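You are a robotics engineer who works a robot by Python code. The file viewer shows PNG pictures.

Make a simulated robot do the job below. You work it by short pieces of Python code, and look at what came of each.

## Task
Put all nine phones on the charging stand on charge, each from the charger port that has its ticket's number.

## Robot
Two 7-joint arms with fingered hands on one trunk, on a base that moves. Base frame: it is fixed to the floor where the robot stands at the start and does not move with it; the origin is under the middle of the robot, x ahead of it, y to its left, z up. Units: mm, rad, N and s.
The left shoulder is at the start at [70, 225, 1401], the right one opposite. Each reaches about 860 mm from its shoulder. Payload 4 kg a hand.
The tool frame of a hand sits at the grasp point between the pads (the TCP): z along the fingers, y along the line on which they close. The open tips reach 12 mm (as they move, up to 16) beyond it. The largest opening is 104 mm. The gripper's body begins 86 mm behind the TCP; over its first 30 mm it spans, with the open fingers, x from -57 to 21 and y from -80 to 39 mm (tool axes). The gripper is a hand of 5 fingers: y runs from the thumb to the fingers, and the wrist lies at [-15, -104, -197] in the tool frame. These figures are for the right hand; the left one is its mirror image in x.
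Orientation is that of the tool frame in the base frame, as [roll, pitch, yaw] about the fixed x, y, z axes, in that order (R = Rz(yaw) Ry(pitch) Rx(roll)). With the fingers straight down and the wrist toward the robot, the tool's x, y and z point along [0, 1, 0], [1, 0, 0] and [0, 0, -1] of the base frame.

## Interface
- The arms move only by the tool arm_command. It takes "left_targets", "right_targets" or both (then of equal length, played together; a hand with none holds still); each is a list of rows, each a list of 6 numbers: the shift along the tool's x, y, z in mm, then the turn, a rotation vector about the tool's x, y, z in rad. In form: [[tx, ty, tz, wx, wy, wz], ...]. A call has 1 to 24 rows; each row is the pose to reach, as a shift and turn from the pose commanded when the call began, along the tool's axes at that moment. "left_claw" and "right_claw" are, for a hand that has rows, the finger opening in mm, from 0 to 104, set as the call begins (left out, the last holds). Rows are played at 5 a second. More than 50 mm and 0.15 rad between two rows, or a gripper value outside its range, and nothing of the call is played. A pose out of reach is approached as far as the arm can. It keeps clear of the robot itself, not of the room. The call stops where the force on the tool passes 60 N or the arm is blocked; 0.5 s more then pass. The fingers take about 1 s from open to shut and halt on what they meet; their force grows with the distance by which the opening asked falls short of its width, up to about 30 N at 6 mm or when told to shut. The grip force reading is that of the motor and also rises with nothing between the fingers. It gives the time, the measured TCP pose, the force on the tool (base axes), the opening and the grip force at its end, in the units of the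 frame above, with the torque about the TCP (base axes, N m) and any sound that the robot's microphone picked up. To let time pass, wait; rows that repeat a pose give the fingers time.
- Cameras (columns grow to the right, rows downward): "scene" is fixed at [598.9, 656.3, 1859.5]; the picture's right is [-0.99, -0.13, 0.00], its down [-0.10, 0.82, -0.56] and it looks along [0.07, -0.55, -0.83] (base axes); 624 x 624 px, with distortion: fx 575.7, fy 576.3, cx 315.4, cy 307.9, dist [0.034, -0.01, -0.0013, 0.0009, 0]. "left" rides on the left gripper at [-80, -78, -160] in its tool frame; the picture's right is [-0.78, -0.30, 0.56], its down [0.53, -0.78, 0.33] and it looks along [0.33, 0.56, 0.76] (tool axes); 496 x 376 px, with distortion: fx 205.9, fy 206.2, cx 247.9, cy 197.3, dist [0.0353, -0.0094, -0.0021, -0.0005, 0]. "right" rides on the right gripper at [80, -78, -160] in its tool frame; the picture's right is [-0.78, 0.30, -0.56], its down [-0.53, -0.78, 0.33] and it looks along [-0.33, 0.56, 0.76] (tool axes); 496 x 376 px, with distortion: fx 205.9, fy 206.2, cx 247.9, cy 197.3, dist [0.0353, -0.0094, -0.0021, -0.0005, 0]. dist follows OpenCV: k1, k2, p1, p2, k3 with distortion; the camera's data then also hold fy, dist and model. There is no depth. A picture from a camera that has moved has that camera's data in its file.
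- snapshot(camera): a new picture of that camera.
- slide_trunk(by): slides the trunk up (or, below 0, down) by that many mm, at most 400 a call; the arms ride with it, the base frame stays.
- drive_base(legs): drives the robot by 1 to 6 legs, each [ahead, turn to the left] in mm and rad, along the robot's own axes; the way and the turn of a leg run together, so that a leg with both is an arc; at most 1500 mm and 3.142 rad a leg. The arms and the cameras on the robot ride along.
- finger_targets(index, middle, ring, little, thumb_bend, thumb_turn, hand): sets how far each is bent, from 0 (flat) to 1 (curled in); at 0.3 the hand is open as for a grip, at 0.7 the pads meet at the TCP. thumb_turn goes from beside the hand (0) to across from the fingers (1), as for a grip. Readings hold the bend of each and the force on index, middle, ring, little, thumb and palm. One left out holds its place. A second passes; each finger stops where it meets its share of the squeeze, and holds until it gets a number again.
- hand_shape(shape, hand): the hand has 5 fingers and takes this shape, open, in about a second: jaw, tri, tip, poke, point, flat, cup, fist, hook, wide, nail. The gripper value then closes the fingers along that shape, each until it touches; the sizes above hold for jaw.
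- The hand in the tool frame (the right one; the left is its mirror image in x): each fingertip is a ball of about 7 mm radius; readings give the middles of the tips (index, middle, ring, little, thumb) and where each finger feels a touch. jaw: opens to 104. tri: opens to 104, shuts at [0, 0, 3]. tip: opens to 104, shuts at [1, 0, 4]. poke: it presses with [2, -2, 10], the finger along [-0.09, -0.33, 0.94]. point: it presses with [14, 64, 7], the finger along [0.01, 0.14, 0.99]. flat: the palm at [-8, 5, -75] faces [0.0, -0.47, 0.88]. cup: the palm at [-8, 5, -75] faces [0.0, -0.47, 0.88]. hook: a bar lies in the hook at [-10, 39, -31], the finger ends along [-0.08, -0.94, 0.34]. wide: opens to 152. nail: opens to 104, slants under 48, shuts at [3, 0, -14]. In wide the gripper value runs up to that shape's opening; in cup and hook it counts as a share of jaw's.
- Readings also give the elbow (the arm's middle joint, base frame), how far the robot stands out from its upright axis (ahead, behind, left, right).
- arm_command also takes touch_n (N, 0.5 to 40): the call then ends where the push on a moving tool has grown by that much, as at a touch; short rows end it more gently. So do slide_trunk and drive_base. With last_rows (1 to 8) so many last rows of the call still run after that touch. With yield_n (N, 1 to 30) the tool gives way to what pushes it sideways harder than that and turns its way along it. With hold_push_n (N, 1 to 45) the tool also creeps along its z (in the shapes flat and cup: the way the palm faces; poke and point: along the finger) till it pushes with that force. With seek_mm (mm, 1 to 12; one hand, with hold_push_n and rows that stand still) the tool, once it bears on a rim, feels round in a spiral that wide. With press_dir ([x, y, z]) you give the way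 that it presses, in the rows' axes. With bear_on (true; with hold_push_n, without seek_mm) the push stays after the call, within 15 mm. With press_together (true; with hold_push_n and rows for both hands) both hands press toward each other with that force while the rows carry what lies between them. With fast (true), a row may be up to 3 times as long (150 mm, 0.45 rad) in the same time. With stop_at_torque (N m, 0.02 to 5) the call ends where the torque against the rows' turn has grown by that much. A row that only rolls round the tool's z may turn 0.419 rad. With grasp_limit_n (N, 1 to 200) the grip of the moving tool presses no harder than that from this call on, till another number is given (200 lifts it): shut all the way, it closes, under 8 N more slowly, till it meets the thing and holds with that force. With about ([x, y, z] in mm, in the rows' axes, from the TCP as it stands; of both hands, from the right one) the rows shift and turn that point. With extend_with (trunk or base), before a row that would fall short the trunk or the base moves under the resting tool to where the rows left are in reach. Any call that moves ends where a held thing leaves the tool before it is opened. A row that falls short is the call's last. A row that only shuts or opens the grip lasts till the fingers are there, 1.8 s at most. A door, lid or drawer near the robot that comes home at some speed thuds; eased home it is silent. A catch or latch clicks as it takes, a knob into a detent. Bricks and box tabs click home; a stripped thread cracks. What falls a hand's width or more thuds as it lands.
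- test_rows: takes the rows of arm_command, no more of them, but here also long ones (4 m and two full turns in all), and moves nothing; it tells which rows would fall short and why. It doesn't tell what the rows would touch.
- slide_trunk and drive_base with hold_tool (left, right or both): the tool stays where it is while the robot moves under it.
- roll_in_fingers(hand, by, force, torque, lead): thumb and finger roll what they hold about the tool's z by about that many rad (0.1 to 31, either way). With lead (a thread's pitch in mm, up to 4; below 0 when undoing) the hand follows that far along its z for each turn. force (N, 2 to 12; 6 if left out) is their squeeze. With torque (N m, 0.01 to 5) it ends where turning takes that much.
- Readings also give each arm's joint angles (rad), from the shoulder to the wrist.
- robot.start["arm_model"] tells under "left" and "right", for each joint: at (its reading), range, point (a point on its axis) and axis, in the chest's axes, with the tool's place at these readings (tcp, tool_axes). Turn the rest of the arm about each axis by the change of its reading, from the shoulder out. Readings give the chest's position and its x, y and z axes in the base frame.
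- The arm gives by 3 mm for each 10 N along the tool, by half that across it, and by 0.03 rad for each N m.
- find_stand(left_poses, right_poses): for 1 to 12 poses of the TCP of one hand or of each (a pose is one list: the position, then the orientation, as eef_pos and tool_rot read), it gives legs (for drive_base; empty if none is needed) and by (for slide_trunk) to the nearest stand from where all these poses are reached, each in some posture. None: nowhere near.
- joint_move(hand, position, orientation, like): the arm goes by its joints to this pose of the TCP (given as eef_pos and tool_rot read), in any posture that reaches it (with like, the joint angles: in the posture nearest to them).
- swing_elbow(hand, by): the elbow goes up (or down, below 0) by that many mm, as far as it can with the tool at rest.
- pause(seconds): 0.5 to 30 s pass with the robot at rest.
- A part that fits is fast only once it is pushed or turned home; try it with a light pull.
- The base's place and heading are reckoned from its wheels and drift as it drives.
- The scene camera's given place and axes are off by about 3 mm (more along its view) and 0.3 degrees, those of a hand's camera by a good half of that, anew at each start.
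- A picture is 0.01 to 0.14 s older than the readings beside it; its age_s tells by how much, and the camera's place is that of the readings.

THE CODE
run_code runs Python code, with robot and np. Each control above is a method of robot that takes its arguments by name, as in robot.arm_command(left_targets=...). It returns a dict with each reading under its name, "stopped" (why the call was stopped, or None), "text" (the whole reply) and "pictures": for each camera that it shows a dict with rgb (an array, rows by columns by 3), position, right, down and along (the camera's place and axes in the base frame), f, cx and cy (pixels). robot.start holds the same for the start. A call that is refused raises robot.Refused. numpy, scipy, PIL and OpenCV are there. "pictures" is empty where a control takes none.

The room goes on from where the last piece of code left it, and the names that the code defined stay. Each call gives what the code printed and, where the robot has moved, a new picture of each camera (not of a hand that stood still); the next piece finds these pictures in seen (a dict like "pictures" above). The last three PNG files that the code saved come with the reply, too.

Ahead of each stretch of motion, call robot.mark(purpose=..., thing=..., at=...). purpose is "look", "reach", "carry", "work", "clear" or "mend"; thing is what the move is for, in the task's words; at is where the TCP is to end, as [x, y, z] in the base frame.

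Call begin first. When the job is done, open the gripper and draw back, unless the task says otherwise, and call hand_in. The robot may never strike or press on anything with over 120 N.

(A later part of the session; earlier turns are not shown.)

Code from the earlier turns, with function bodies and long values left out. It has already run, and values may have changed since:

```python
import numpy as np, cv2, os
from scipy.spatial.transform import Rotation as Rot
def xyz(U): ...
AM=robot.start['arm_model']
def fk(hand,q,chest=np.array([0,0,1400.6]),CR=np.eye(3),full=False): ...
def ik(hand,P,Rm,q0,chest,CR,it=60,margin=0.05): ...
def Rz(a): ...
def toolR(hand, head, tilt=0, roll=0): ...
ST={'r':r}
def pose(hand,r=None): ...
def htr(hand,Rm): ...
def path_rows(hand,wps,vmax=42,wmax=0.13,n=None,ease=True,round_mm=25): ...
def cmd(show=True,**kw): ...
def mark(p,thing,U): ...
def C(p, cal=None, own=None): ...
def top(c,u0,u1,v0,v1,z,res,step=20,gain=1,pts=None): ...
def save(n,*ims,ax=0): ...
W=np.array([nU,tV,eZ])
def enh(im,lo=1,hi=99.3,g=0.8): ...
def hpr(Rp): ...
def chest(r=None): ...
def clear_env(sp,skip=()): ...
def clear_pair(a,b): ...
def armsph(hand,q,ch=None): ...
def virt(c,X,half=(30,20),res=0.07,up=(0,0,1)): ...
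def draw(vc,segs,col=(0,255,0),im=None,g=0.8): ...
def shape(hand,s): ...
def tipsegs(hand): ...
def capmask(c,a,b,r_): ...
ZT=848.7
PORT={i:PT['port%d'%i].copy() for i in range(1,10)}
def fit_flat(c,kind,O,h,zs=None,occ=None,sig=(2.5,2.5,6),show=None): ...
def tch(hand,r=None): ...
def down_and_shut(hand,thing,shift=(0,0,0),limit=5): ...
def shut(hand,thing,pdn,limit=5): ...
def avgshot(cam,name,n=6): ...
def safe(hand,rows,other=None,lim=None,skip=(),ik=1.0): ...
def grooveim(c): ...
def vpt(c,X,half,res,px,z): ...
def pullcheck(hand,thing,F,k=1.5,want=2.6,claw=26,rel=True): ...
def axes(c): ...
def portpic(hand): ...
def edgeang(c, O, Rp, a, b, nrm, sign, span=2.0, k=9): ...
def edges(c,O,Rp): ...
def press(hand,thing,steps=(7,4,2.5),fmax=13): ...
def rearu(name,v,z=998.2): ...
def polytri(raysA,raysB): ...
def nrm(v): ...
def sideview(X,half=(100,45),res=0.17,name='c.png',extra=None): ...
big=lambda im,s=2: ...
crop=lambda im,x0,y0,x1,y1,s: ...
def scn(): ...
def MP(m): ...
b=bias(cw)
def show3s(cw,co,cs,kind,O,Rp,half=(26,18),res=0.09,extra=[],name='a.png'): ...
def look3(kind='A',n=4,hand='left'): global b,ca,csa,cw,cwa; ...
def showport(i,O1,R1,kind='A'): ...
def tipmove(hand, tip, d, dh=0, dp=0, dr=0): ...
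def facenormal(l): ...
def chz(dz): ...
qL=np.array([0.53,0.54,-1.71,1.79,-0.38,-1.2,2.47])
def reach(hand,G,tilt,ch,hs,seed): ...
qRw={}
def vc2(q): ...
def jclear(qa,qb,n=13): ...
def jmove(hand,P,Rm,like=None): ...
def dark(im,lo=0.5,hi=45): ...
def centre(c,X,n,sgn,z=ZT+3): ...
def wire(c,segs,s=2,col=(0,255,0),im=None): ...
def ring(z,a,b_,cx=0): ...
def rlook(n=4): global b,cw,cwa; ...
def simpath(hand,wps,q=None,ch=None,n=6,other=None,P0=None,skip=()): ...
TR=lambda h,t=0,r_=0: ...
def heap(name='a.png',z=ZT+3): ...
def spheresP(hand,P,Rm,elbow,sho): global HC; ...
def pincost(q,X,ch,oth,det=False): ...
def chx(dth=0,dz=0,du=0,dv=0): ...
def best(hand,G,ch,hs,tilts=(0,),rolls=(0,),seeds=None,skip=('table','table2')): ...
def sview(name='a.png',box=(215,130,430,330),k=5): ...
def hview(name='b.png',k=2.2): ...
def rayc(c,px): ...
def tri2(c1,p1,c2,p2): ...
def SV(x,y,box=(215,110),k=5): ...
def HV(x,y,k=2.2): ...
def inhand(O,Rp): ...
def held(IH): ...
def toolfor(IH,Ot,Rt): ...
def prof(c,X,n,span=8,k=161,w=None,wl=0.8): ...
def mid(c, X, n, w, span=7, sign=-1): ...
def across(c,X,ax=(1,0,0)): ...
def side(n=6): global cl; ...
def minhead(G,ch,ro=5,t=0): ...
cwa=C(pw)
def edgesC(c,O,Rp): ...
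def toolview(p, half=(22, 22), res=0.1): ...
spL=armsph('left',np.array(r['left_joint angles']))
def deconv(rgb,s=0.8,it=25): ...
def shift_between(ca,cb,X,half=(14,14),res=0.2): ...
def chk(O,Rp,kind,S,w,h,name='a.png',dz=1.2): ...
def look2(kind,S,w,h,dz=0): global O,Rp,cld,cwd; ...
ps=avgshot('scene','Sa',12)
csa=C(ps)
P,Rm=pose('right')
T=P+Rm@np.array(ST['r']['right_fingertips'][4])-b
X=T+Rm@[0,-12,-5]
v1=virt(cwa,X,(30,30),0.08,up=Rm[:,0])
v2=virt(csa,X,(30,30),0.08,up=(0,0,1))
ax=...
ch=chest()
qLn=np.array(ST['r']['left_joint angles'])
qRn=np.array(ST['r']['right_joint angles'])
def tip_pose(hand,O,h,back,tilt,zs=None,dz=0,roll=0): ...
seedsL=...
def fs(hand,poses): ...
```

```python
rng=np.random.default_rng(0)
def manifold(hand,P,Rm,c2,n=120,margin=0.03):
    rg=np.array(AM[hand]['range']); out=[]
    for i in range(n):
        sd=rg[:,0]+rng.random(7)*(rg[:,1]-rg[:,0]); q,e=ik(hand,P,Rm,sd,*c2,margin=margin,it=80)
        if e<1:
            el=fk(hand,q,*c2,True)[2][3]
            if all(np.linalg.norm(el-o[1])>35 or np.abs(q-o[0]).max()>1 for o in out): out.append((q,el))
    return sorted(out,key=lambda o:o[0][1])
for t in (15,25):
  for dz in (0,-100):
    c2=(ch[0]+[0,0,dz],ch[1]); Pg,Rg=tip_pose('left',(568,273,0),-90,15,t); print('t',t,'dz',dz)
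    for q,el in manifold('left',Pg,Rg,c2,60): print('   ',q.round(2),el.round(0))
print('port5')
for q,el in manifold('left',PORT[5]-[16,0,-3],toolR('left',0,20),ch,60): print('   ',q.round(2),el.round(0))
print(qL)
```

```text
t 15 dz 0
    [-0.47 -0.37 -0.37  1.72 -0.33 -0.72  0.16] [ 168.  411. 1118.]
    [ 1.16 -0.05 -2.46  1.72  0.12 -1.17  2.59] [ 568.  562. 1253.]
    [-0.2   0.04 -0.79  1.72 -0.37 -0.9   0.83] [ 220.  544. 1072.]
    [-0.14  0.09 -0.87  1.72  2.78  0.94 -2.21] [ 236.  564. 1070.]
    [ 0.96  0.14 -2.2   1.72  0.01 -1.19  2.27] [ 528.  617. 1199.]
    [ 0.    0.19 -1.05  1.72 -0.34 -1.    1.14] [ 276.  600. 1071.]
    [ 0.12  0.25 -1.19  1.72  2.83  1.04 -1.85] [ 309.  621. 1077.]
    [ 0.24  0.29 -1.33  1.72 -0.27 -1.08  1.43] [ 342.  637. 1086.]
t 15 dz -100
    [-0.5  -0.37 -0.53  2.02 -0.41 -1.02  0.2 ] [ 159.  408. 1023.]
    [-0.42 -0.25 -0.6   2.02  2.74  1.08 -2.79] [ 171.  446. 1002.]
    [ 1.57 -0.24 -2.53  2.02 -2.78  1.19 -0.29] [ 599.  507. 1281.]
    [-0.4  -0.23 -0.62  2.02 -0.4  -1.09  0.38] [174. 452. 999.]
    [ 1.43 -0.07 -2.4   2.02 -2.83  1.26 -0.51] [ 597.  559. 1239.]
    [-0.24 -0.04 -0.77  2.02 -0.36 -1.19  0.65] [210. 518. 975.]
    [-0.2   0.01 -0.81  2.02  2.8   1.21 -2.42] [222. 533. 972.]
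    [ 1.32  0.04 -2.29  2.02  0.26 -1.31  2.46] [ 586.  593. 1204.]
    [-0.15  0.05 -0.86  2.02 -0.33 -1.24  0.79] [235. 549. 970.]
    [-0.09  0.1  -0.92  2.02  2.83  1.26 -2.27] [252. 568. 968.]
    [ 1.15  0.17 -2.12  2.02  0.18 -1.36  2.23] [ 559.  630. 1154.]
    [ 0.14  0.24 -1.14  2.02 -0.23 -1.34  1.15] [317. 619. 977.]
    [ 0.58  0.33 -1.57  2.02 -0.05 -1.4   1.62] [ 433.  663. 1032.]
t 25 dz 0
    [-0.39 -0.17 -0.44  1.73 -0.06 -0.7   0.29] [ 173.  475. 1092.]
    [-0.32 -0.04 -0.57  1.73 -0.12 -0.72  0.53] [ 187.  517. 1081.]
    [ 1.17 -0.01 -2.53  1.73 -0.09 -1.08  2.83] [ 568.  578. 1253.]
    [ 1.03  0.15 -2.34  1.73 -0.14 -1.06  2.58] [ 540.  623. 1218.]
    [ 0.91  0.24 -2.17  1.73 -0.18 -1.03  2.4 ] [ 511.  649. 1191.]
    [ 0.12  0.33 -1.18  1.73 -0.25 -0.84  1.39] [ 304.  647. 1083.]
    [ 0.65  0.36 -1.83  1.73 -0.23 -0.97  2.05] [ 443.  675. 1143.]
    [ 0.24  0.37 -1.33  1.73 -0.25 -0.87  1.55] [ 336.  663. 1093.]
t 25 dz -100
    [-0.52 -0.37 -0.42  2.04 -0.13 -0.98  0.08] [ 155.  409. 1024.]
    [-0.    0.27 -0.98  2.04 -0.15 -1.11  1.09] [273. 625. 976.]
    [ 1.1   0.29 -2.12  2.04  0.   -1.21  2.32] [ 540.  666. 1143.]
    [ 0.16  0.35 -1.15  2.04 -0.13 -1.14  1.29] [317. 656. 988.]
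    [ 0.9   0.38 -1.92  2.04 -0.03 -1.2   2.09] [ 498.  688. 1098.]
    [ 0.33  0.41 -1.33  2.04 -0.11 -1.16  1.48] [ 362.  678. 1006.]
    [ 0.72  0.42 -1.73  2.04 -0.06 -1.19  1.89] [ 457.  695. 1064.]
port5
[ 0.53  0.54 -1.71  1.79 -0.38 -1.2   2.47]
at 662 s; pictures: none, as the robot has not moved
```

```python
def turned(ch,ddeg,dz=0):
    return (ch[0]+[0,0,dz],Rz(ddeg)@ch[1])
for dd in (0,-8,-15):
  for dz in (0,-50,-100,-150,-200):
    c2=turned(ch,dd,dz); line=[]
    for t in (12,20,28):
        q,e=ik('left',PORT[5]-[14,0,-3],toolR('left',0,t),qL,*c2,margin=0.02,it=200)
        line.append((t,round(e,1),q.round(2).tolist() if e<1 else ''))
    print(dd,dz,line)
for t in (12,20): print(fs('left',[(PORT[5]-[14,0,-3],toolR('left',0,t))]), fs('left',[(PORT[5]-[14,0,-3],toolR('left',0,t)),tip_pose('left',(568,273,0),-90,15,t)]))
```

```text
0 0 [(12, np.float64(18.1), ''), (20, np.float64(7.9), ''), (28, np.float64(0.3), [0.97, -0.38, -1.46, 0.75, 0.25, -1.76, 2.76])]
0 -50 [(12, np.float64(9.7), ''), (20, np.float64(0.3), [1.1, -0.38, -1.42, 0.78, 0.41, -1.88, 2.64]), (28, np.float64(0.0), [0.88, -0.38, -1.15, 0.9, -0.1, -1.9, 2.56])]
0 -100 [(12, np.float64(3.9), ''), (20, np.float64(0.1), [1.27, -0.34, -1.55, 0.89, 0.69, -1.93, 2.71]), (28, np.float64(6.7), '')]
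0 -150 [(12, np.float64(0.3), [1.45, -0.38, -1.61, 0.79, 0.98, -1.96, 2.6]), (20, np.float64(0.0), [1.44, -0.33, -1.64, 0.95, 0.93, -1.95, 2.76]), (28, np.float64(0.2), [1.39, -0.29, -1.62, 1.08, 0.78, -1.97, 2.87])]
0 -200 [(12, np.float64(0.1), [1.6, -0.38, -1.67, 0.81, 1.17, -1.97, 2.61]), (20, np.float64(0.2), [1.59, -0.32, -1.67, 0.98, 1.09, -1.97, 2.76]), (28, np.float64(0.0), [1.57, -0.29, -1.68, 1.11, 0.99, -1.97, 2.9])]
-8 0 [(12, np.float64(0.1), [1.03, -0.26, -1.31, 0.74, 0.41, -1.88, 2.58]), (20, np.float64(0.0), [0.92, -0.23, -1.21, 0.88, 0.15, -1.9, 2.62]), (28, np.float64(0.1), [0.82, -0.21, -1.15, 0.98, -0.07, -1.89, 2.66])]
-8 -50 [(12, np.float64(0.2), [1.2, -0.19, -1.51, 0.88, 0.73, -1.94, 2.68]), (20, np.float64(0.0), [1.14, -0.16, -1.48, 1.01, 0.57, -1.96, 2.78]), (28, np.float64(0.1), [0.74, -0.26, -0.91, 1.11, -0.36, -1.99, 2.45])]
-8 -100 [(12, np.float64(0.0), [1.38, -0.17, -1.65, 0.98, 1.01, -1.95, 2.76]), (20, np.float64(0.1), [1.36, -0.13, -1.67, 1.1, 0.92, -1.95, 2.89]), (28, np.float64(0.0), [1.3, -0.1, -1.63, 1.2, 0.74, -1.99, 2.98])]
-8 -150 [(12, np.float64(0.1), [1.51, -0.15, -1.69, 1.03, 1.15, -1.98, 2.77]), (20, np.float64(0.0), [1.5, -0.12, -1.7, 1.16, 1.07, -1.97, 2.91]), (28, np.float64(7.9), '')]
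-8 -200 [(12, np.float64(0.3), [1.65, -0.15, -1.74, 1.05, 1.31, -1.98, 2.77]), (20, np.float64(0.1), [1.63, -0.11, -1.73, 1.18, 1.21, -1.98, 2.91]), (28, np.float64(9.9), '')]
-15 0 [(12, np.float64(0.0), [1.08, -0.04, -1.45, 0.97, 0.65, -1.93, 2.74]), (20, np.float64(0.1), [1.0, -0.01, -1.38, 1.07, 0.44, -1.96, 2.81]), (28, np.float64(0.0), [0.78, -0.05, -1.11, 1.15, -0.05, -1.98, 2.69])]
-15 -50 [(12, np.float64(0.1), [1.26, 0.0, -1.61, 1.08, 0.92, -1.95, 2.84]), (20, np.float64(0.0), [1.23, 0.03, -1.62, 1.19, 0.81, -1.96, 2.96]), (28, np.float64(7.5), '')]
-15 -100 [(12, np.float64(0.0), [1.39, 0.03, -1.66, 1.16, 1.08, -1.98, 2.87]), (20, np.float64(2.8), ''), (28, np.float64(21.8), '')]
-15 -150 [(12, np.float64(0.0), [1.55, 0.04, -1.74, 1.21, 1.25, -1.98, 2.9]), (20, np.float64(7.8), ''), (28, np.float64(29.4), '')]
-15 -200 [(12, np.float64(0.1), [1.69, 0.04, -1.79, 1.23, 1.39, -1.99, 2.89]), (20, np.float64(7.4), ''), (28, np.float64(30.6), '')]
legs: [[0.0, -0.524]]
by: -100.0 legs: [[0.0, -0.524]]
by: -100.0
legs: [[0.0, -0.524]]
by: -200.0 legs: [[0.0, -0.262]]
by: -200.0
at 662 s; pictures: scene
```

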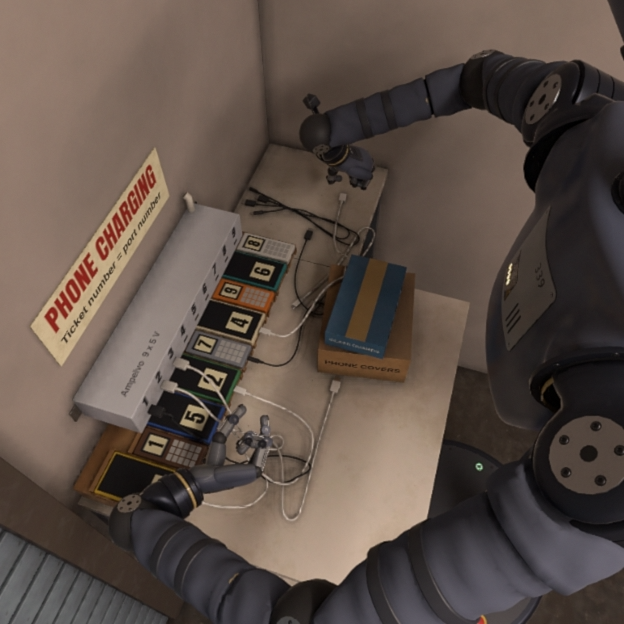

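```python
for t in (10,20):
  for dz in (0,45):
    c2=(ch[0]+[0,0,dz],ch[1]); Pg,Rg=tip_pose('right',(568,273,0),-90,15,t); print('t',t,'dz',dz)
    for q,el in manifold('right',Pg,Rg,c2,50,margin=0.0): print('   ',q.round(2),el.round(0),{k:round(v) for k,v in clear_env(armsph('right',q,c2)).items() if v<25})
print(fs('right',[tip_pose('right',(568,273,0),-90,15,15)]))
print('port5')
for q,el in manifold('right',PORT[5]-[14,0,-3],toolR('right',0,20),ch,50,margin=0.0): print('   ',q.round(2),el.round(0))
```

```text
t 10 dz 0
    [ 0.49  0.18 -1.03  1.27 -2.16  1.9   1.1 ] [ 498.   87. 1114.] {'table': 16, 'blue': 24, 'brown': 10, 'cordsC': 2}
    [ 0.56  0.21 -1.14  1.27  1.1  -1.83 -2.  ] [ 516.   79. 1125.] {'table': 16, 'blue': 24, 'brown': 10, 'cordsC': 2}
    [ 0.6   0.23 -1.22  1.27 -1.98  1.79  1.16] [ 526.   76. 1133.] {'table': 16, 'blue': 24, 'brown': 10, 'cordsC': 2}
    [ 0.68  0.25 -1.36  1.27  1.29 -1.7  -1.95] [ 546.   71. 1150.] {'table': 16, 'blue': 24, 'brown': 10, 'cordsC': 2}
    [ 0.72  0.26 -1.41  1.27 -1.81  1.67  1.2 ] [ 553.   70. 1156.] {'table': 16, 'blue': 24, 'brown': 10, 'cordsC': 2}
    [ 0.87  0.26 -1.66  1.27 -1.61  1.52  1.22] [ 583.   73. 1187.] {'table': 16, 'blue': 24, 'brown': 10, 'cordsC': 2}
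t 10 dz 45
    [ 0.2  -0.4   0.03  1.09  2.77  1.97  0.36] [ 392.  244. 1149.] {'table': 16, 'blue': 24, 'brown': 10, 'cordsC': 2}
    [ 0.19 -0.39  0.02  1.09 -0.35 -1.98 -2.78] [ 392.  242. 1148.] {'table': 16, 'blue': 24, 'brown': 10, 'cordsC': 2}
    [ 1.21 -0.06 -2.56  1.09 -0.73  1.    0.92] [ 626.  176. 1312.] {'table': 16, 'blue': 24, 'brown': 10, 'cordsC': 2}
    [ 1.14  0.03 -2.36  1.09  2.17 -1.09 -2.13] [ 622.  149. 1293.] {'table': 16, 'blue': 24, 'brown': 10, 'cordsC': 2}
    [ 1.13  0.05 -2.33  1.09 -1.01  1.1   1.02] [ 621.  144. 1289.] {'table': 16, 'blue': 24, 'brown': 10, 'cordsC': 2}
    [ 0.42  0.08 -0.9   1.09 -2.36  1.86  0.94] [ 476.  116. 1146.] {'table': 16, 'blue': 24, 'brown': 10, 'cordsC': 2}
    [ 0.44  0.1  -0.96  1.09  0.84 -1.83 -2.18] [ 483.  111. 1150.] {'table': 16, 'blue': 24, 'brown': 10, 'cordsC': 2}
    [ 1.02  0.12 -2.1   1.09 -1.25  1.23  1.09] [ 608.  120. 1263.] {'table': 16, 'blue': 24, 'brown': 10, 'cordsC': 2}
    [ 0.6   0.17 -1.27  1.09 -1.99  1.68  1.06] [ 523.   94. 1175.] {'table': 16, 'blue': 24, 'brown': 10, 'cordsC': 2}
    [ 0.86  0.19 -1.77  1.09 -1.55  1.41  1.12] [ 580.   98. 1226.] {'table': 16, 'blue': 24, 'brown': 10, 'cordsC': 2}
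    [ 0.7   0.19 -1.46  1.09  1.32 -1.58 -2.04] [ 547.   91. 1193.] {'table': 16, 'blue': 24, 'brown': 10, 'cordsC': 2}
t 20 dz 0
    [ 1.28 -0.09 -2.51  1.14 -0.8   1.15  1.13] [ 631.  190. 1289.] {'table': 15, 'brown': 18, 'cordsB': 21, 'cordsC': -11}
    [ 1.15  0.04 -2.2   1.14  2.   -1.32 -1.89] [ 624.  149. 1251.] {'table': 15, 'brown': 18, 'cordsB': 21, 'cordsC': -10}
    [ 1.13  0.05 -2.16  1.14 -1.19  1.34  1.26] [ 622.  144. 1246.] {'table': 15, 'brown': 18, 'cordsB': 21, 'cordsC': -11}
    [ 0.57  0.1  -1.14  1.14  1.   -1.93 -1.93] [ 515.  116. 1124.] {'table': 15, 'brown': 18, 'cordsB': 21, 'cordsC': -11}
    [ 0.61  0.12 -1.23  1.14 -2.06  1.89  1.23] [ 527.  112. 1132.] {'table': 15, 'brown': 18, 'cordsB': 21, 'cordsC': -11}
    [ 0.99  0.12 -1.91  1.14 -1.43  1.49  1.3 ] [ 604.  122. 1213.] {'table': 15, 'brown': 18, 'cordsB': 21, 'cordsC': -10}
    [ 0.73  0.15 -1.44  1.14  1.29 -1.77 -1.86] [ 554.  107. 1155.] {'table': 15, 'brown': 18, 'cordsB': 21, 'cordsC': -11}
    [ 0.8   0.15 -1.56  1.14 -1.74  1.7   1.3 ] [ 569.  107. 1169.] {'table': 15, 'brown': 18, 'cordsB': 21, 'cordsC': -10}
t 20 dz 45
    [ 0.26 -0.4  -0.04  0.93  2.74  1.97  0.53] [ 411.  248. 1155.] {'table': 15, 'brown': 18, 'cordsB': 21, 'cordsC': -11}
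    [ 0.26 -0.4  -0.04  0.92 -0.4  -1.97 -2.61] [ 411.  248. 1155.] {'table': 15, 'brown': 18, 'cordsB': 21, 'cordsC': -11}
    [ 1.15 -0.15 -2.57  0.92  2.37 -1.17 -2.1 ] [ 609.  204. 1294.] {'table': 15, 'brown': 18, 'cordsB': 21, 'cordsC': -11}
    [ 0.36 -0.13 -0.62  0.93 -2.81  1.98  0.86] [ 452.  177. 1144.] {'table': 15, 'brown': 18, 'cordsB': 21, 'cordsC': -10}
    [ 0.45 -0.03 -0.91  0.92  0.67 -1.91 -2.14] [ 482.  153. 1153.] {'table': 15, 'brown': 18, 'cordsB': 21, 'cordsC': -11}
    [ 1.   -0.   -2.14  0.92  1.9  -1.35 -1.98] [ 597.  160. 1255.] {'table': 15, 'brown': 18, 'cordsB': 21, 'cordsC': -11}
    [ 0.97  0.01 -2.07  0.93 -1.31  1.39  1.17] [ 593.  154. 1248.] {'table': 15, 'brown': 18, 'cordsB': 21, 'cordsC': -11}
    [ 0.56  0.04 -1.18  0.93  0.96 -1.81 -2.04] [ 512.  137. 1168.] {'table': 15, 'brown': 18, 'cordsB': 21, 'cordsC': -10}
    [ 0.71  0.07 -1.5   0.92  1.28 -1.67 -1.97] [ 546.  132. 1194.] {'table': 15, 'brown': 18, 'cordsB': 21, 'cordsC': -11}
    [ 0.73  0.07 -1.54  0.92 -1.82  1.65  1.18] [ 551.  132. 1198.] {'table': 15, 'brown': 18, 'cordsB': 21, 'cordsC': -11}
legs: []
by: -100.0
port5
    [ 0.45 -0.4  -0.23  1.23  2.16  1.75 -1.13] [ 460.  258. 1134.]
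    [ 0.48 -0.31 -0.37  1.23 -0.83 -1.84  2.08] [ 476.  233. 1130.]
    [ 0.58 -0.13 -0.64  1.24  2.65  1.96 -0.88] [ 512.  187. 1134.]
    [ 1.42  0.05 -2.09  1.23 -1.95  1.63  0.  ] [ 653.  150. 1339.]
    [ 1.02  0.13 -1.44  1.23 -2.62  1.96 -0.29] [ 614.  120. 1228.]
    [ 1.18  0.13 -1.7   1.24 -2.35  1.85 -0.15] [ 635.  123. 1270.]
    [ 1.16  0.13 -1.67  1.23  0.77 -1.86  2.98] [ 633.  122. 1266.]
    [ 1.04  0.13 -1.47  1.23  0.56 -1.94  2.87] [ 617.  120. 1233.]
at 662 s; pictures: scene
```

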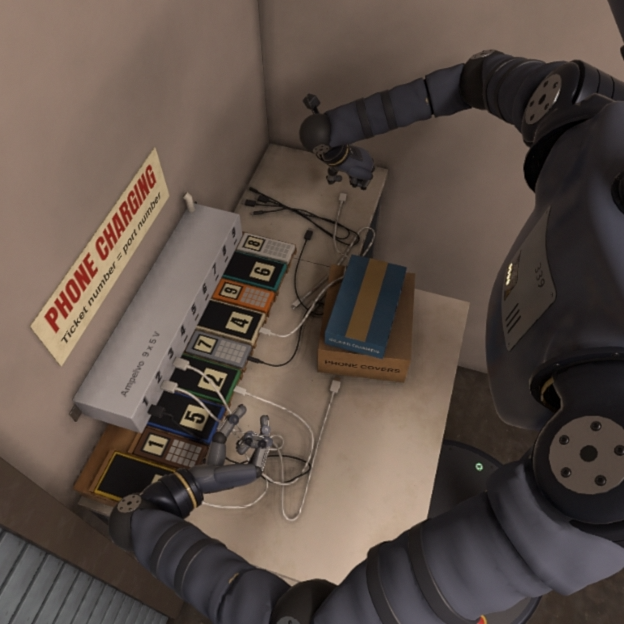

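```python
def jsim(hand,q0,q1,other=None,n=24,ch=None):
    ch=ch or chest(); P0,_=fk(hand,q0,*ch); P1,_=fk(hand,q1,*ch); worst={}; dev=0; low=1e9
    for s in np.linspace(0,1,n+1):
        q=q0+(q1-q0)*s; P,_=fk(hand,q,*ch); sp=armsph(hand,q,ch); d=clear_env(sp)
        if other is not None: d['other']=clear_pair(sp,other)
        d['torso']=(np.linalg.norm(sp[:-12,:2]-ch[0][:2],axis=1)-sp[:-12,3]).min()-170
        for k,v in d.items(): worst[k]=min(worst.get(k,1e9),v)
        e=(P1-P0)/max(np.linalg.norm(P1-P0),1e-6); t=np.clip((P-P0)@e,0,np.linalg.norm(P1-P0)); dev=max(dev,np.linalg.norm(P-P0-t*e)); low=min(low,P[2]-min(P0[2],P1[2]))
    return worst,dev,low
res=[]; qflip=np.array([0.99,0.12,-1.91,1.14,-1.43,1.49,1.3])
for i in range(500):
    S=np.array([rng.uniform(430,660),rng.uniform(-180,60),rng.uniform(1050,1300)]); RS=TR(rng.uniform(-50,10),rng.uniform(0,50),rng.uniform(-20,40))
    E=np.array([rng.uniform(470,620),rng.uniform(150,320),rng.uniform(1080,1250)]); RE=TR(rng.uniform(-100,-20),rng.uniform(-20,30),rng.uniform(0,50))
    qs,e1=ik('right',S,RS,qRn,*ch,margin=0.02,it=40)
    if e1>1: continue
    qe,e2=ik('right',E,RE,qflip,*ch,margin=0.05,it=40)
    if e2>1 or qe[5]<0.3 or qs[5]>0: continue
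    w,dev,low=jsim('right',qs,qe,spL,n=10)
    res.append((min(w.values()),min(w,key=w.get),dev,low,S,htr('right',RS),E,htr('right',RE),qs,qe))
res.sort(key=lambda a:-a[0]+max(0,a[2]-170))
print(len(res))
for a in res[:8]: print(round(a[0]),a[1],'dev',round(a[2]),round(a[3]),a[4].round(0),a[5].round(0),a[6].round(0),a[7].round(0),a[8].round(2),a[9].round(2))
```

```text
77
57 wallR dev 129 0 [ 581.  -87. 1055.] [-31.   3.  26.] [ 584.  225. 1085.] [-93. -13.  14.] [-0.05  1.92 -0.68  2.24  1.28 -0.96  2.98] [ 1.36  0.89 -1.68  2.18 -1.4   1.29  1.29]
55 wallR dev 96 0 [ 543.  -62. 1077.] [-15.   9.  38.] [ 587.  264. 1114.] [-99.   6.   5.] [ 0.07  2.14 -1.03  2.4   1.05 -0.48  2.92] [ 1.41  0.59 -1.63  1.93 -1.19  1.53  1.64]
55 wallR dev 159 0 [ 506. -179. 1217.] [-21.   3.  13.] [ 619.  172. 1167.] [-49. -12.   1.] [ 0.42  2.48 -0.97  2.35  1.6  -1.05  2.32] [ 1.55  0.77 -1.65  1.93 -1.11  1.91  0.59]
54 wallR dev 160 0 [ 510.  -99. 1064.] [-10.  11.  34.] [ 618.  158. 1218.] [-77.   6.  36.] [ 0.12  2.17 -1.25  2.38  0.79 -0.4   2.97] [ 1.8   0.97 -1.66  2.41 -1.4   1.63  1.4 ]
53 wallR dev 106 0 [ 614. -171. 1086.] [ 3. 39. 27.] [ 604.  288. 1132.] [-53.  29.  15.] [ 0.87  2.05 -1.69  2.2   0.46 -0.51  2.97] [ 1.56  0.16 -1.81  1.9  -1.39  1.87  1.49]
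56 wallR dev 173 0 [ 555. -131. 1215.] [ 2.  5. 26.] [ 589.  266. 1189.] [-59.  11.  17.] [ 0.47  2.41 -0.93  2.28  1.79 -0.89  1.85] [ 1.64  0.44 -1.62  2.11 -1.24  1.77  1.36]
34 torso dev 147 -15 [ 651. -165. 1061.] [-19.   7.  36.] [ 619.  269. 1099.] [-77.   3.  50.] [ 0.06  1.9  -0.79  1.86  1.66 -0.73  2.23] [ 1.56  0.53 -1.94  2.37 -2.06  1.41  1.87]
42 torso dev 178 -9 [ 604. -106. 1150.] [5. 3. 9.] [ 602.  242. 1140.] [-51.  21.  12.] [ 0.34  1.91 -0.69  2.36  1.16 -1.41  2.37] [ 1.59  0.37 -1.79  2.05 -1.37  1.84  1.31]
at 662 s; pictures: none, as the robot has not moved
```

```python
res=[]
for S,hs in (((681,-172,935),None),((640,-140,1010),(-45,10,15)),((610,-110,1050),(-38,8,22)),((590,-90,1070),(-32,6,26))):
    qs=qRn if hs is None else ik('right',np.array(S,float),TR(*hs),qRn,*ch,margin=0.0,it=100)[0]
    for E in ((570,290,1080),(570,270,1120),(560,250,1150),(580,300,1150)):
        for he in ((-90,12,0),(-90,5,10),(-80,10,10)):
            qe,e2=ik('right',np.array(E,float),TR(*he),np.array([1.4,0.5,-1.7,1.9,-1.3,1.5,1.5]),*ch,margin=0.05,it=100)
            if e2>1: continue
            w,dev,low=jsim('right',qs,qe,spL,n=16); w.pop('wallR')
            res.append((min(w.values()),min(w,key=w.get),dev,low,S,E,he,qs,qe,w))
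res.sort(key=lambda a:-a[0])
for S in ((681,-172,935),(640,-140,1010),(610,-110,1050),(590,-90,1070)):
    for a in [a for a in res if a[4]==S][:3]: print(round(a[0]),a[1],'dev',round(a[2]),round(a[3]),a[4],a[5],a[6],a[7].round(2),a[8].round(2),{k:round(v) for k,v in a[9].items() if v<110})
```

```text
-22 wall dev 330 -4 (681, -172, 935) (570, 290, 1080) (-80, 10, 10) [ 0.38  1.07 -0.75  1.46  0.83 -1.74  3.01] [ 1.41  0.37 -1.76  1.91 -1.33  1.57  1.56] {'table2': 82, 'stand': 55, 'charger': -15, 'wall': -22, 'blue': 107, 'pipe': -20, 'torso': 86}
-24 wall dev 330 -2 (681, -172, 935) (570, 290, 1080) (-90, 5, 10) [ 0.38  1.07 -0.75  1.46  0.83 -1.74  3.01] [ 1.39  0.47 -1.72  1.96 -1.33  1.47  1.62] {'table2': 84, 'stand': 64, 'charger': -9, 'wall': -24, 'blue': 107, 'pipe': -22, 'torso': 94}
-27 wall dev 337 0 (681, -172, 935) (570, 270, 1120) (-80, 10, 10) [ 0.38  1.07 -0.75  1.46  0.83 -1.74  3.01] [ 1.48  0.45 -1.71  2.   -1.25  1.62  1.58] {'table2': 86, 'stand': 66, 'charger': -1, 'wall': -27, 'pipe': -19, 'torso': 86}
47 wall dev 280 -1 (640, -140, 1010) (560, 250, 1150) (-90, 5, 10) [-0.16  1.32 -0.23  1.93  0.96 -1.66  3.  ] [ 1.51  0.61 -1.63  2.12 -1.19  1.55  1.66] {'charger': 57, 'wall': 47, 'pipe': 52, 'torso': 70}
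46 charger dev 279 -3 (640, -140, 1010) (560, 250, 1150) (-80, 10, 10) [-0.16  1.32 -0.23  1.93  0.96 -1.66  3.  ] [ 1.53  0.51 -1.67  2.09 -1.19  1.65  1.61] {'charger': 46, 'wall': 49, 'pipe': 49, 'torso': 54}
35 pipe dev 273 -4 (640, -140, 1010) (570, 270, 1120) (-90, 5, 10) [-0.16  1.32 -0.23  1.93  0.96 -1.66  3.  ] [ 1.46  0.54 -1.67  2.03 -1.25  1.52  1.64] {'charger': 50, 'wall': 46, 'pipe': 35, 'torso': 82}
74 torso dev 271 -6 (610, -110, 1050) (570, 290, 1080) (-90, 5, 10) [-0.68  1.22  0.41  2.16  0.98 -1.69  2.85] [ 1.39  0.47 -1.72  1.96 -1.33  1.47  1.62] {'charger': 75, 'wall': 75, 'blue': 107, 'pipe': 76, 'torso': 74}
70 torso dev 268 -2 (610, -110, 1050) (570, 270, 1120) (-90, 5, 10) [-0.68  1.22  0.41  2.16  0.98 -1.69  2.85] [ 1.46  0.54 -1.67  2.03 -1.25  1.52  1.64] {'charger': 92, 'wall': 74, 'pipe': 88, 'torso': 70}
69 wall dev 269 -3 (610, -110, 1050) (560, 250, 1150) (-90, 12, 0) [-0.68  1.22  0.41  2.16  0.98 -1.69  2.85] [ 1.48  0.53 -1.66  1.95 -1.04  1.67  1.63] {'charger': 89, 'wall': 69, 'pipe': 83, 'torso': 71}
88 charger dev 178 -4 (590, -90, 1070) (580, 300, 1150) (-90, 12, 0) [ 0.14  1.89 -0.78  2.26  1.26 -1.06  3.  ] [ 1.48  0.37 -1.64  1.77 -1.03  1.69  1.62] {'charger': 88, 'torso': 96}
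83 torso dev 177 -8 (590, -90, 1070) (570, 290, 1080) (-90, 12, 0) [ 0.14  1.89 -0.78  2.26  1.26 -1.06  3.  ] [ 1.37  0.38 -1.73  1.76 -1.16  1.6   1.57] {'charger': 85, 'torso': 83}
81 torso dev 175 -5 (590, -90, 1070) (570, 270, 1120) (-90, 12, 0) [ 0.14  1.89 -0.78  2.26  1.26 -1.06  3.  ] [ 1.44  0.46 -1.69  1.85 -1.1   1.65  1.59] {'charger': 93, 'torso': 81}
at 662 s; pictures: none, as the robot has not moved
```

```python
wps=[((640,-135,1010),TR(-42,10,16)),((565,-75,1078),TR(-22,7,32))]
rows=path_rows('right',wps); safe('right',rows,spL)
t=robot.test_rows(right_targets=rows); print(t['text'][:300])
mark('reach','USB-A plug of phone 5',(568,288,862))
r=cmd(right_targets=rows)
qs=np.array(r['right_joint angles']); ch=chest()
for E,he in (((570,292,1080),(-90,15,0)),((570,292,1110),(-90,15,0)),((570,292,1060),(-90,15,0))):
    qe,e2=ik('right',np.array(E,float),TR(*he),np.array([1.4,0.5,-1.7,1.9,-1.3,1.5,1.5]),*ch,margin=0.05,it=100)
    w,dev,low=jsim('right',qs,qe,spL); print(E,qe.round(2),round(e2,1),round(dev),round(low),{k:round(v) for k,v in w.items() if v<130})
```

```text
right 8 rows; q [-0.96  0.98  0.79  2.36  1.03 -1.63  2.46] {'ikerr': (-0.2, 5)}
every row is in reach
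right fingertips at the last pose, as now bent (base frame): [[528.0, -198.0, 1080.0], [517.0, -187.0, 1119.0], [502.0, -178.0, 1126.0], [491.0, -173.0, 1131.0], [546.0, -169.0, 1102.0]]
t 664.4 stopped None
  right P [ 564.   -72.9 1077.6] h/t/r [-22.3   6.7  31.9] F [ 0.6 -0.3 -1.2] w 26.3 g 0.0 tips [2.7, 19.9, -14.0] [1.7, -21.5, -15.0] ff [0.0, 0.0, 0.0, 0.0, 0.0, 0.0] elb [ 236. -186. 1281.] q [-0.92  0.96  0.77  2.36  1.02 -1.66  2.45]
  >> right joints allow a turn about the tool's z of: [0.698, -1.571]
(570, 292, 1080) [ 1.37  0.34 -1.74  1.73 -1.15  1.63  1.59] 0.1 280 -7 {'charger': 94, 'wall': 91, 'wallR': 89, 'blue': 111, 'pipe': 102, 'torso': 71}
(570, 292, 1110) [ 1.42  0.35 -1.71  1.76 -1.1   1.66  1.63] 0.1 277 -5 {'charger': 103, 'wall': 90, 'wallR': 89, 'pipe': 110, 'torso': 70}
(570, 292, 1060) [ 1.34  0.33 -1.77  1.7  -1.19  1.6   1.57] 0.1 283 0 {'charger': 89, 'wall': 92, 'wallR': 89, 'blue': 93, 'pipe': 96, 'torso': 71}
at 664 s; pictures: scene, right
```

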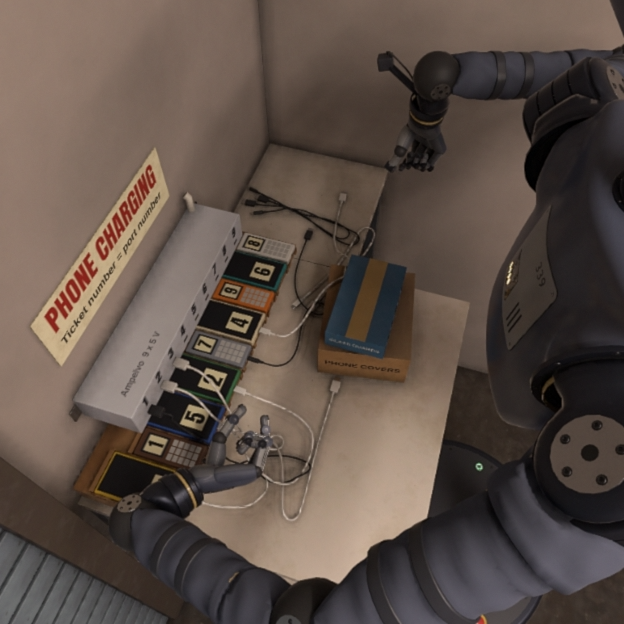

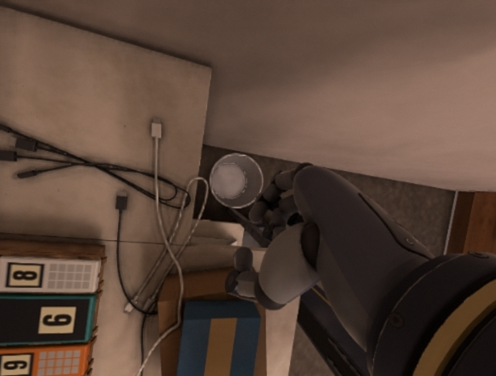

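```python
E=np.array([570,292,1090.]); RE=TR(-90,15,0)
qe,e2=ik('right',E,RE,np.array([1.4,0.5,-1.7,1.9,-1.3,1.5,1.5]),*ch,margin=0.05,it=100)
try:
    r=jmove('right',E,RE,like=qe)
except robot.Refused as ex: print('refused',ex)
```

```text
t 669.6 stopped None
  right P [ 570.2  291.5 1089.3] h/t/r [-89.9  14.8   0.3] F [-0.2  0.2  0.6] w 26.4 g 0.1 tips [2.7, 19.9, -14.0] [1.7, -21.5, -15.0] ff [0.1, 0.0, 0.0, 0.0, 0.0, 0.1] elb [ 652.   53. 1336.] q [ 1.39  0.35 -1.73  1.75 -1.14  1.64  1.61]
at 670 s; pictures: scene, right
```

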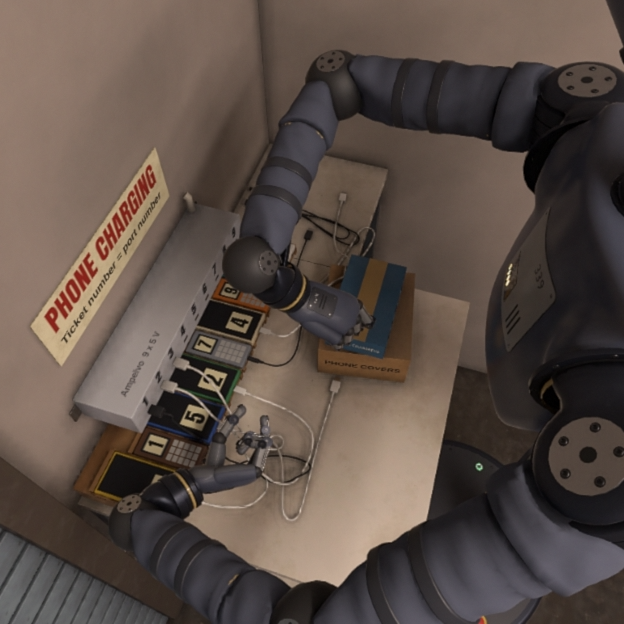

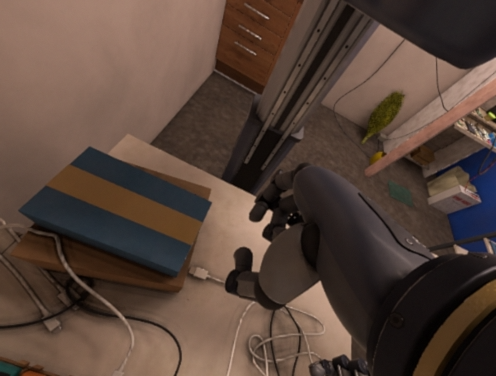

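```python
Ph,Rh=tip_pose('right',(568,273,0),-90,15,18,dz=25)
rows=path_rows('right',[(Ph+[0,6,70],Rh),(Ph,Rh)]); safe('right',rows,spL,skip=('cordsC',))
Pg,Rg=tip_pose('right',(568,273,0),-90,15,18,dz=0)
t=robot.test_rows(right_targets=path_rows('right',[(Pg,Rg)])); print(t['text'][:400])
if 'every row' in t['text']:
    r=shape('right','tip')
    rows=path_rows('right',[(Ph+[0,6,70],Rh),(Ph,Rh)])
    r=cmd(right_targets=rows,right_claw=27.)
    cs=scn(); rlook(); hview('b.png')
    O,Rp=fit_flat(cwa,'A',(568,273),-90); show3s(cwa,None,cs,'A',O,Rp,half=(30,24),res=0.1,extra=tipsegs('right'))
```

```text
right 7 rows; q [ 1.07  0.18 -1.92  1.27 -1.38  1.47  1.34] {'table': (40.4, 6), 'blue': (32.5, 6), 'brown': (16.7, 6), 'cordsB': (39.2, 6), 'ikerr': (-0.0, 6)}
every row is in reach
right fingertips at the last pose, as now bent (base frame): [[591.0, 183.0, 874.0], [618.0, 200.0, 902.0], [625.0, 217.0, 905.0], [628.0, 229.0, 907.0], [631.0, 176.0, 875.0]]
t 670.5 stopped None
  right P [ 570.4  291.5 1089.2] h/t/r [-89.9  14.8   0.1] F [ 0.1 -0.3 -0.4] w 92.9 g 0.0 tips [-0.8, 56.8, 3.1] [1.0, -57.1, 2.4] ff [0.0, 0.0, 0.0, 0.1, 0.0, 0.1] elb [ 652.   53. 1336.] q [ 1.39  0.35 -1.72  1.75 -1.14  1.64  1.61]
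t 672.5 stopped None
  right P [566.3 290.6 885.3] h/t/r [-90.3  18.2  -0.4] F [-0.   0.1  0.9] w 26.8 g 0.1 tips [0.2, 18.3, 4.1] [-0.2, -20.8, 2.9] ff [0.0, 0.0, 0.0, 0.0, 0.1, 0.0] elb [ 616.  106. 1228.] q [ 1.06  0.17 -1.92  1.27 -1.38  1.48  1.35]
  >> right joints allow a turn about the tool's z of: [1.396, -4.712]
bias [ 0.8 -0.3  0.4]
 fit [568.99 276.93 852.7  -87.29   0.03   0.01] sd [0.07 0.07 0.02 0.24 0.05 0.05] rms 9.4
at 672 s; pictures: scene, right, b.png, a.png
```

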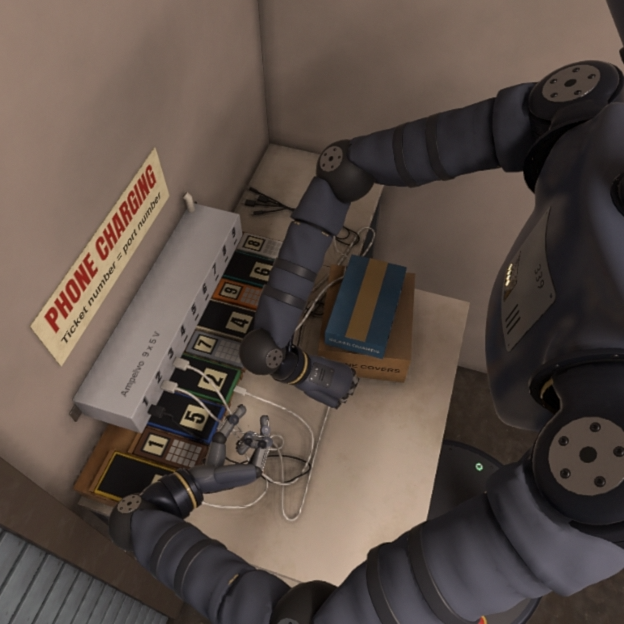

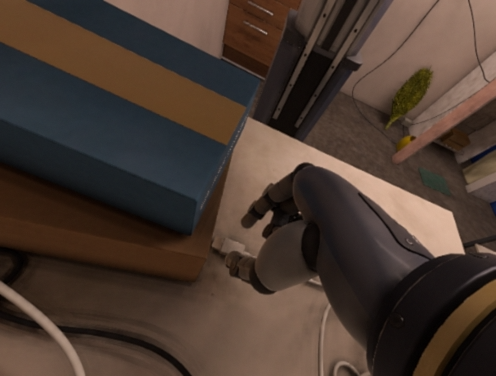

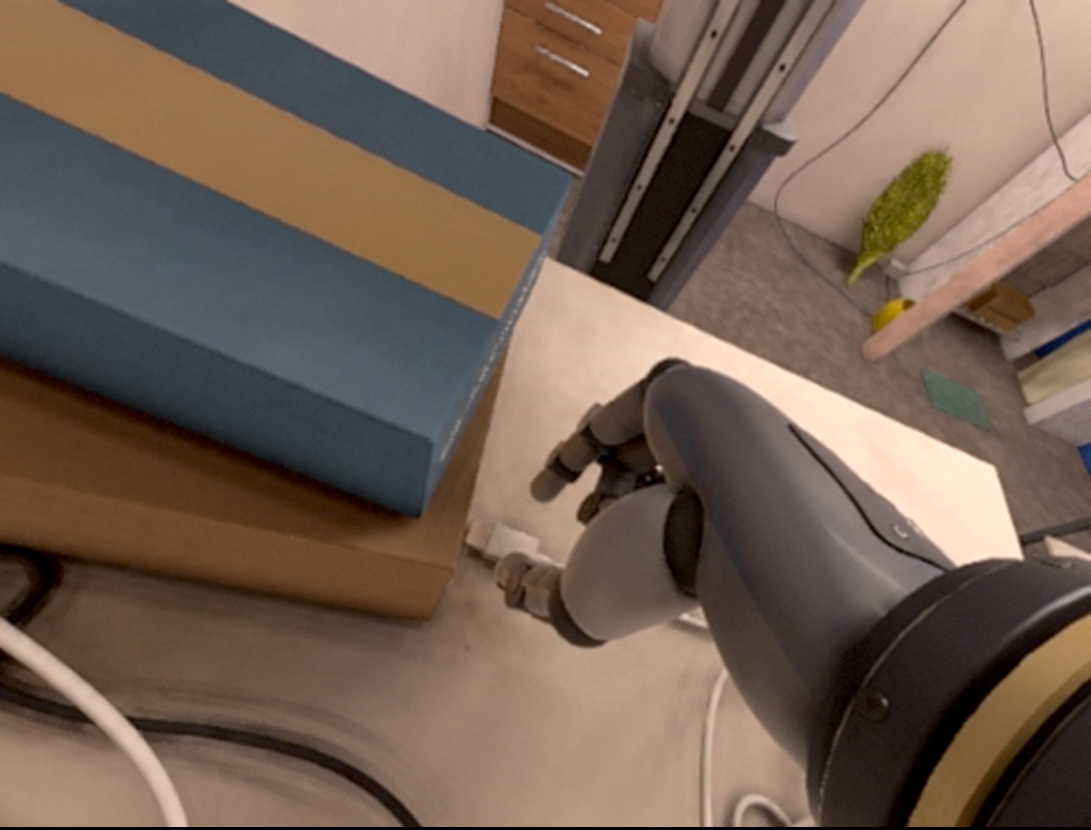

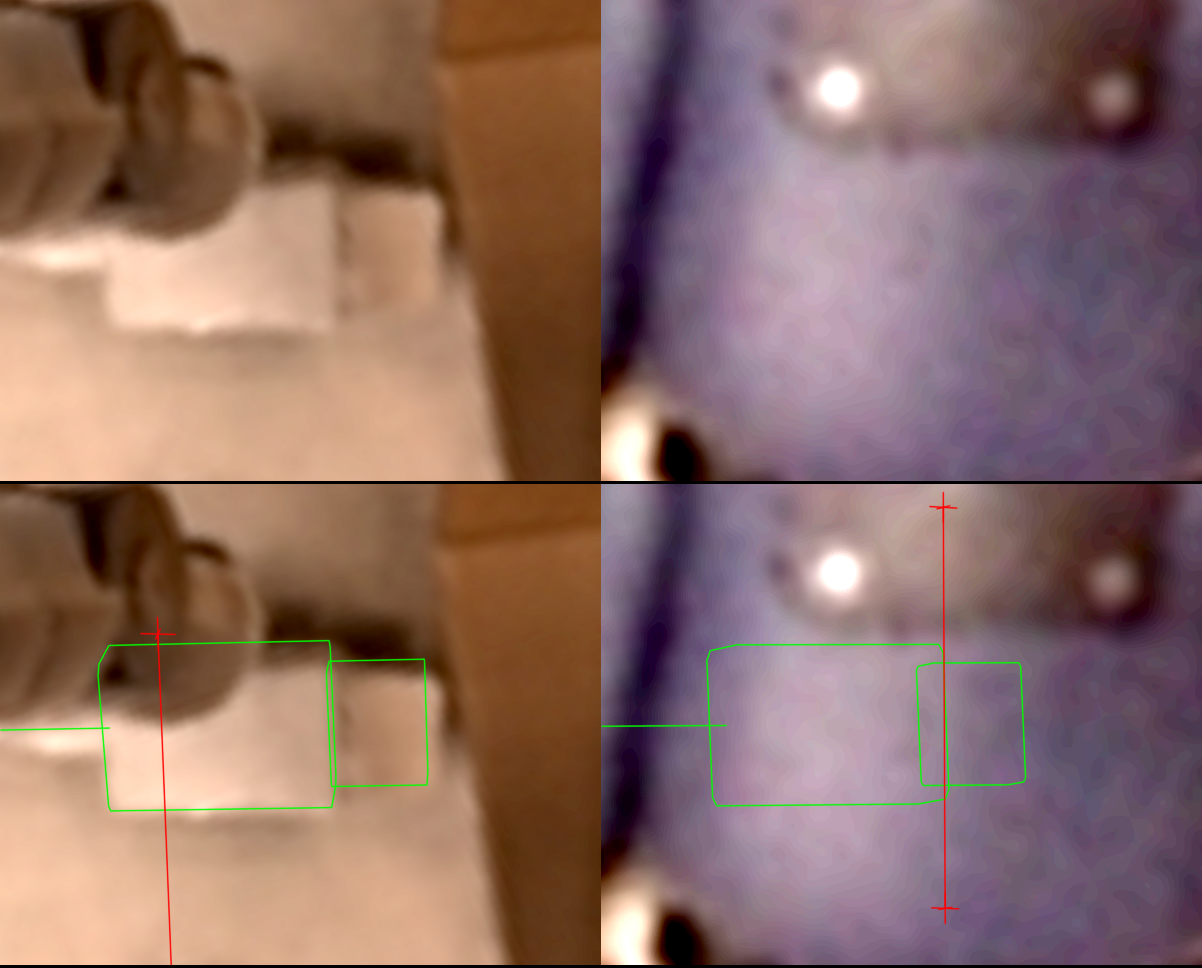

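```python
def tipmask(c,hand='right',r_=8.):
    P,Rm=pose(hand); t=np.array(ST['r'][hand+'_fingertips']); m=False
    for i,s in((0,1),(4,-1)): m=m|capmask(c,P-b+Rm@t[i],P-b+Rm@(t[i]+[0,s*6,-12]),r_)|capmask(c,P-b+Rm@(t[i]+[0,s*7,-17]),P-b+Rm@(t[i]+[0,s*16,-40]),r_+2.5)
    return m
O,Rp=fit_flat(cwa,'A',(567.8,276.1),-88.5,occ=tipmask(cwa),sig=(1,1,2))
h=hpr(Rp)[0]
Pg,Rg=tip_pose('right',O+b,h,15,18,dz=4)
rows=path_rows('right',[(Pg,Rg)],n=3); safe('right',rows,spL,skip=('cordsC',))
mark('reach','USB-A plug of phone 5',Pg-[0,0,4])
r=cmd(right_targets=rows)
pdn=down_and_shut('right','USB-A plug')
rlook(); show3s(cwa,None,None,'A',O,Rp,half=(30,24),res=0.08,extra=tipsegs('right'))
```

```text
fit [568.23 276.1  852.7  -89.28   0.01   0.  ] sd [0.11 0.1  0.02 0.38 0.05 0.05] rms 4.0
right 3 rows; q [ 1.03  0.14 -1.93  1.18 -1.4   1.46  1.29] {'table': (19.4, 2), 'blue': (34.5, 0), 'brown': (18.7, 0), 'cordsA': (32.6, 2), 'cordsB': (25.0, 2), 'other': (42.9, 2), 'ikerr': (-0.3, 1)}
t 673.4 stopped None
  right P [566.8 289.3 862.9] h/t/r [-89.5  18.3   0. ] F [ 0.  -0.7 -0.2] w 27.7 g 0.0 tips [-0.4, 19.8, 4.6] [0.4, -21.9, 3.7] ff [0.2, 0.0, 0.0, 0.0, 0.1, 0.0] elb [ 608.  115. 1218.] q [ 1.02  0.14 -1.94  1.19 -1.4   1.46  1.3 ]
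  >> right joints allow a turn about the tool's z of: [1.92, -0.349]
 down [567.7 289.1 862.6] Fz [0.14, -0.36, 2.36] ff [0.1, 0.0, 0.1, 0.1, 2.8, 0.0] touch {4: [-5.4, -22.8, 11.1]} z [np.float64(850.5)]
bias [ 0.6 -1.4  0.2]
at 675 s; pictures: scene, right, a.png
```

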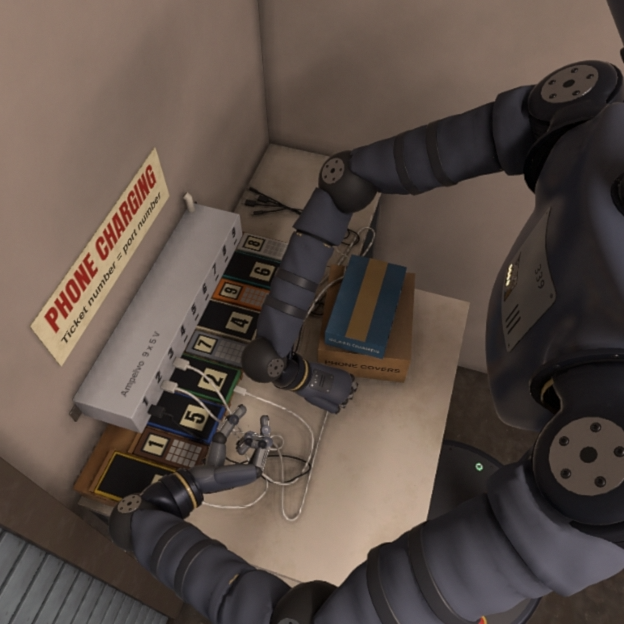

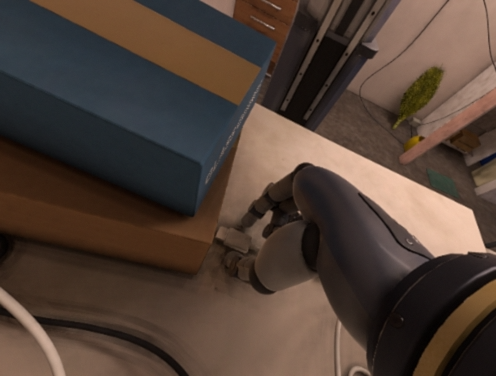

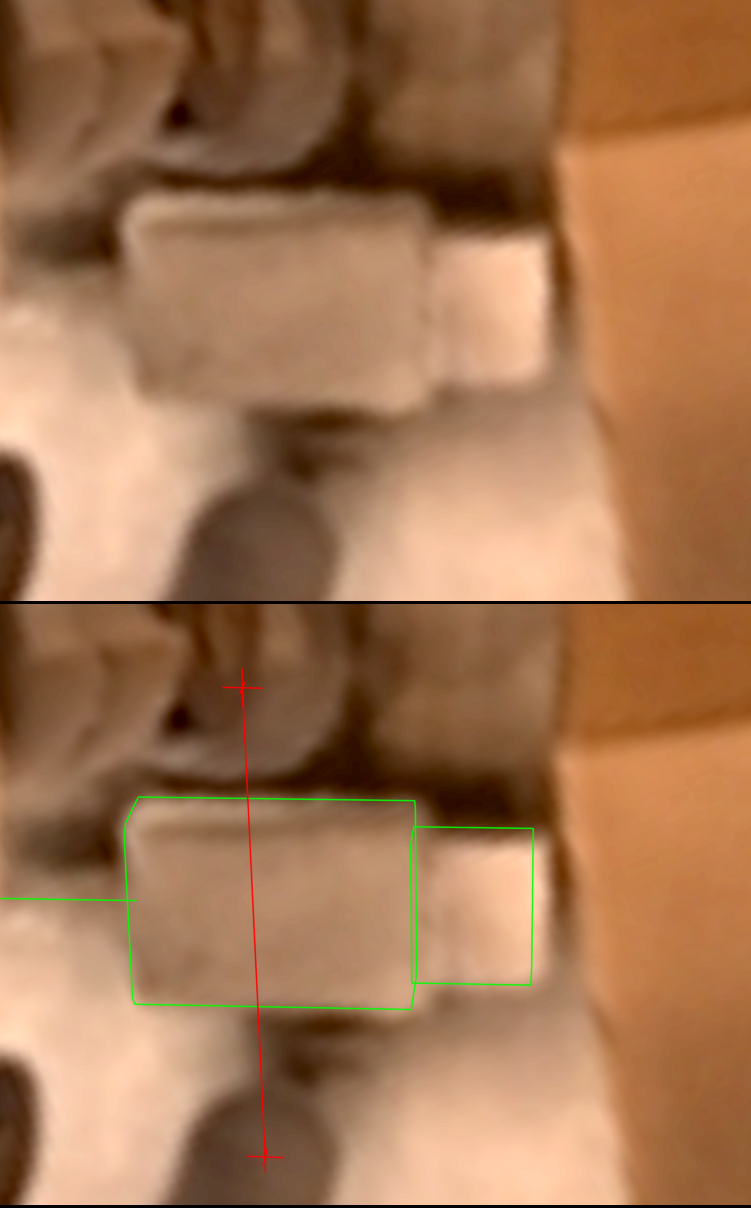

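```python
shut('right','USB-A plug of phone 5',pdn,limit=6)
rlook(); c_5=cwa
O,Rp=fit_flat(cwa,'A',(568,275),-90,occ=tipmask(cwa),sig=(1.5,1.5,3))
show3s(cwa,None,None,'A',O,Rp,half=(30,24),res=0.08,extra=tipsegs('right'))
P,Rm=pose('right'); print([ (P+Rm@np.array(v)).round(1) for v in tch('right').values()], [(P+Rm@np.array(ST['r']['right_fingertips'][k])).round(1) for k in (0,4)])
```

```text
shut [567.8 289.2 863.1] w 8.0 ff [4.0, 0.0, 0.0, 0.1, 5.9, 0.1] tips [0.8, 12.6, 3.8] [0.9, -13.3, 4.0] touch {0: [0.3, 7.1, 5.2], 4: [-0.4, -9.3, 6.8]}
bias [ 0.5 -1.5  0.3]
 fit [568.09 274.29 852.69 -82.43   0.03   0.01] sd [0.09 0.06 0.02 0.4  0.05 0.05] rms 5.1
[array([560.7, 287.2, 858.2]), array([577.1, 287.6, 856.5])] [array([555.2, 287. , 859.7]), array([581.1, 287.4, 859.6])]
at 677 s; pictures: scene, right, a.png
```

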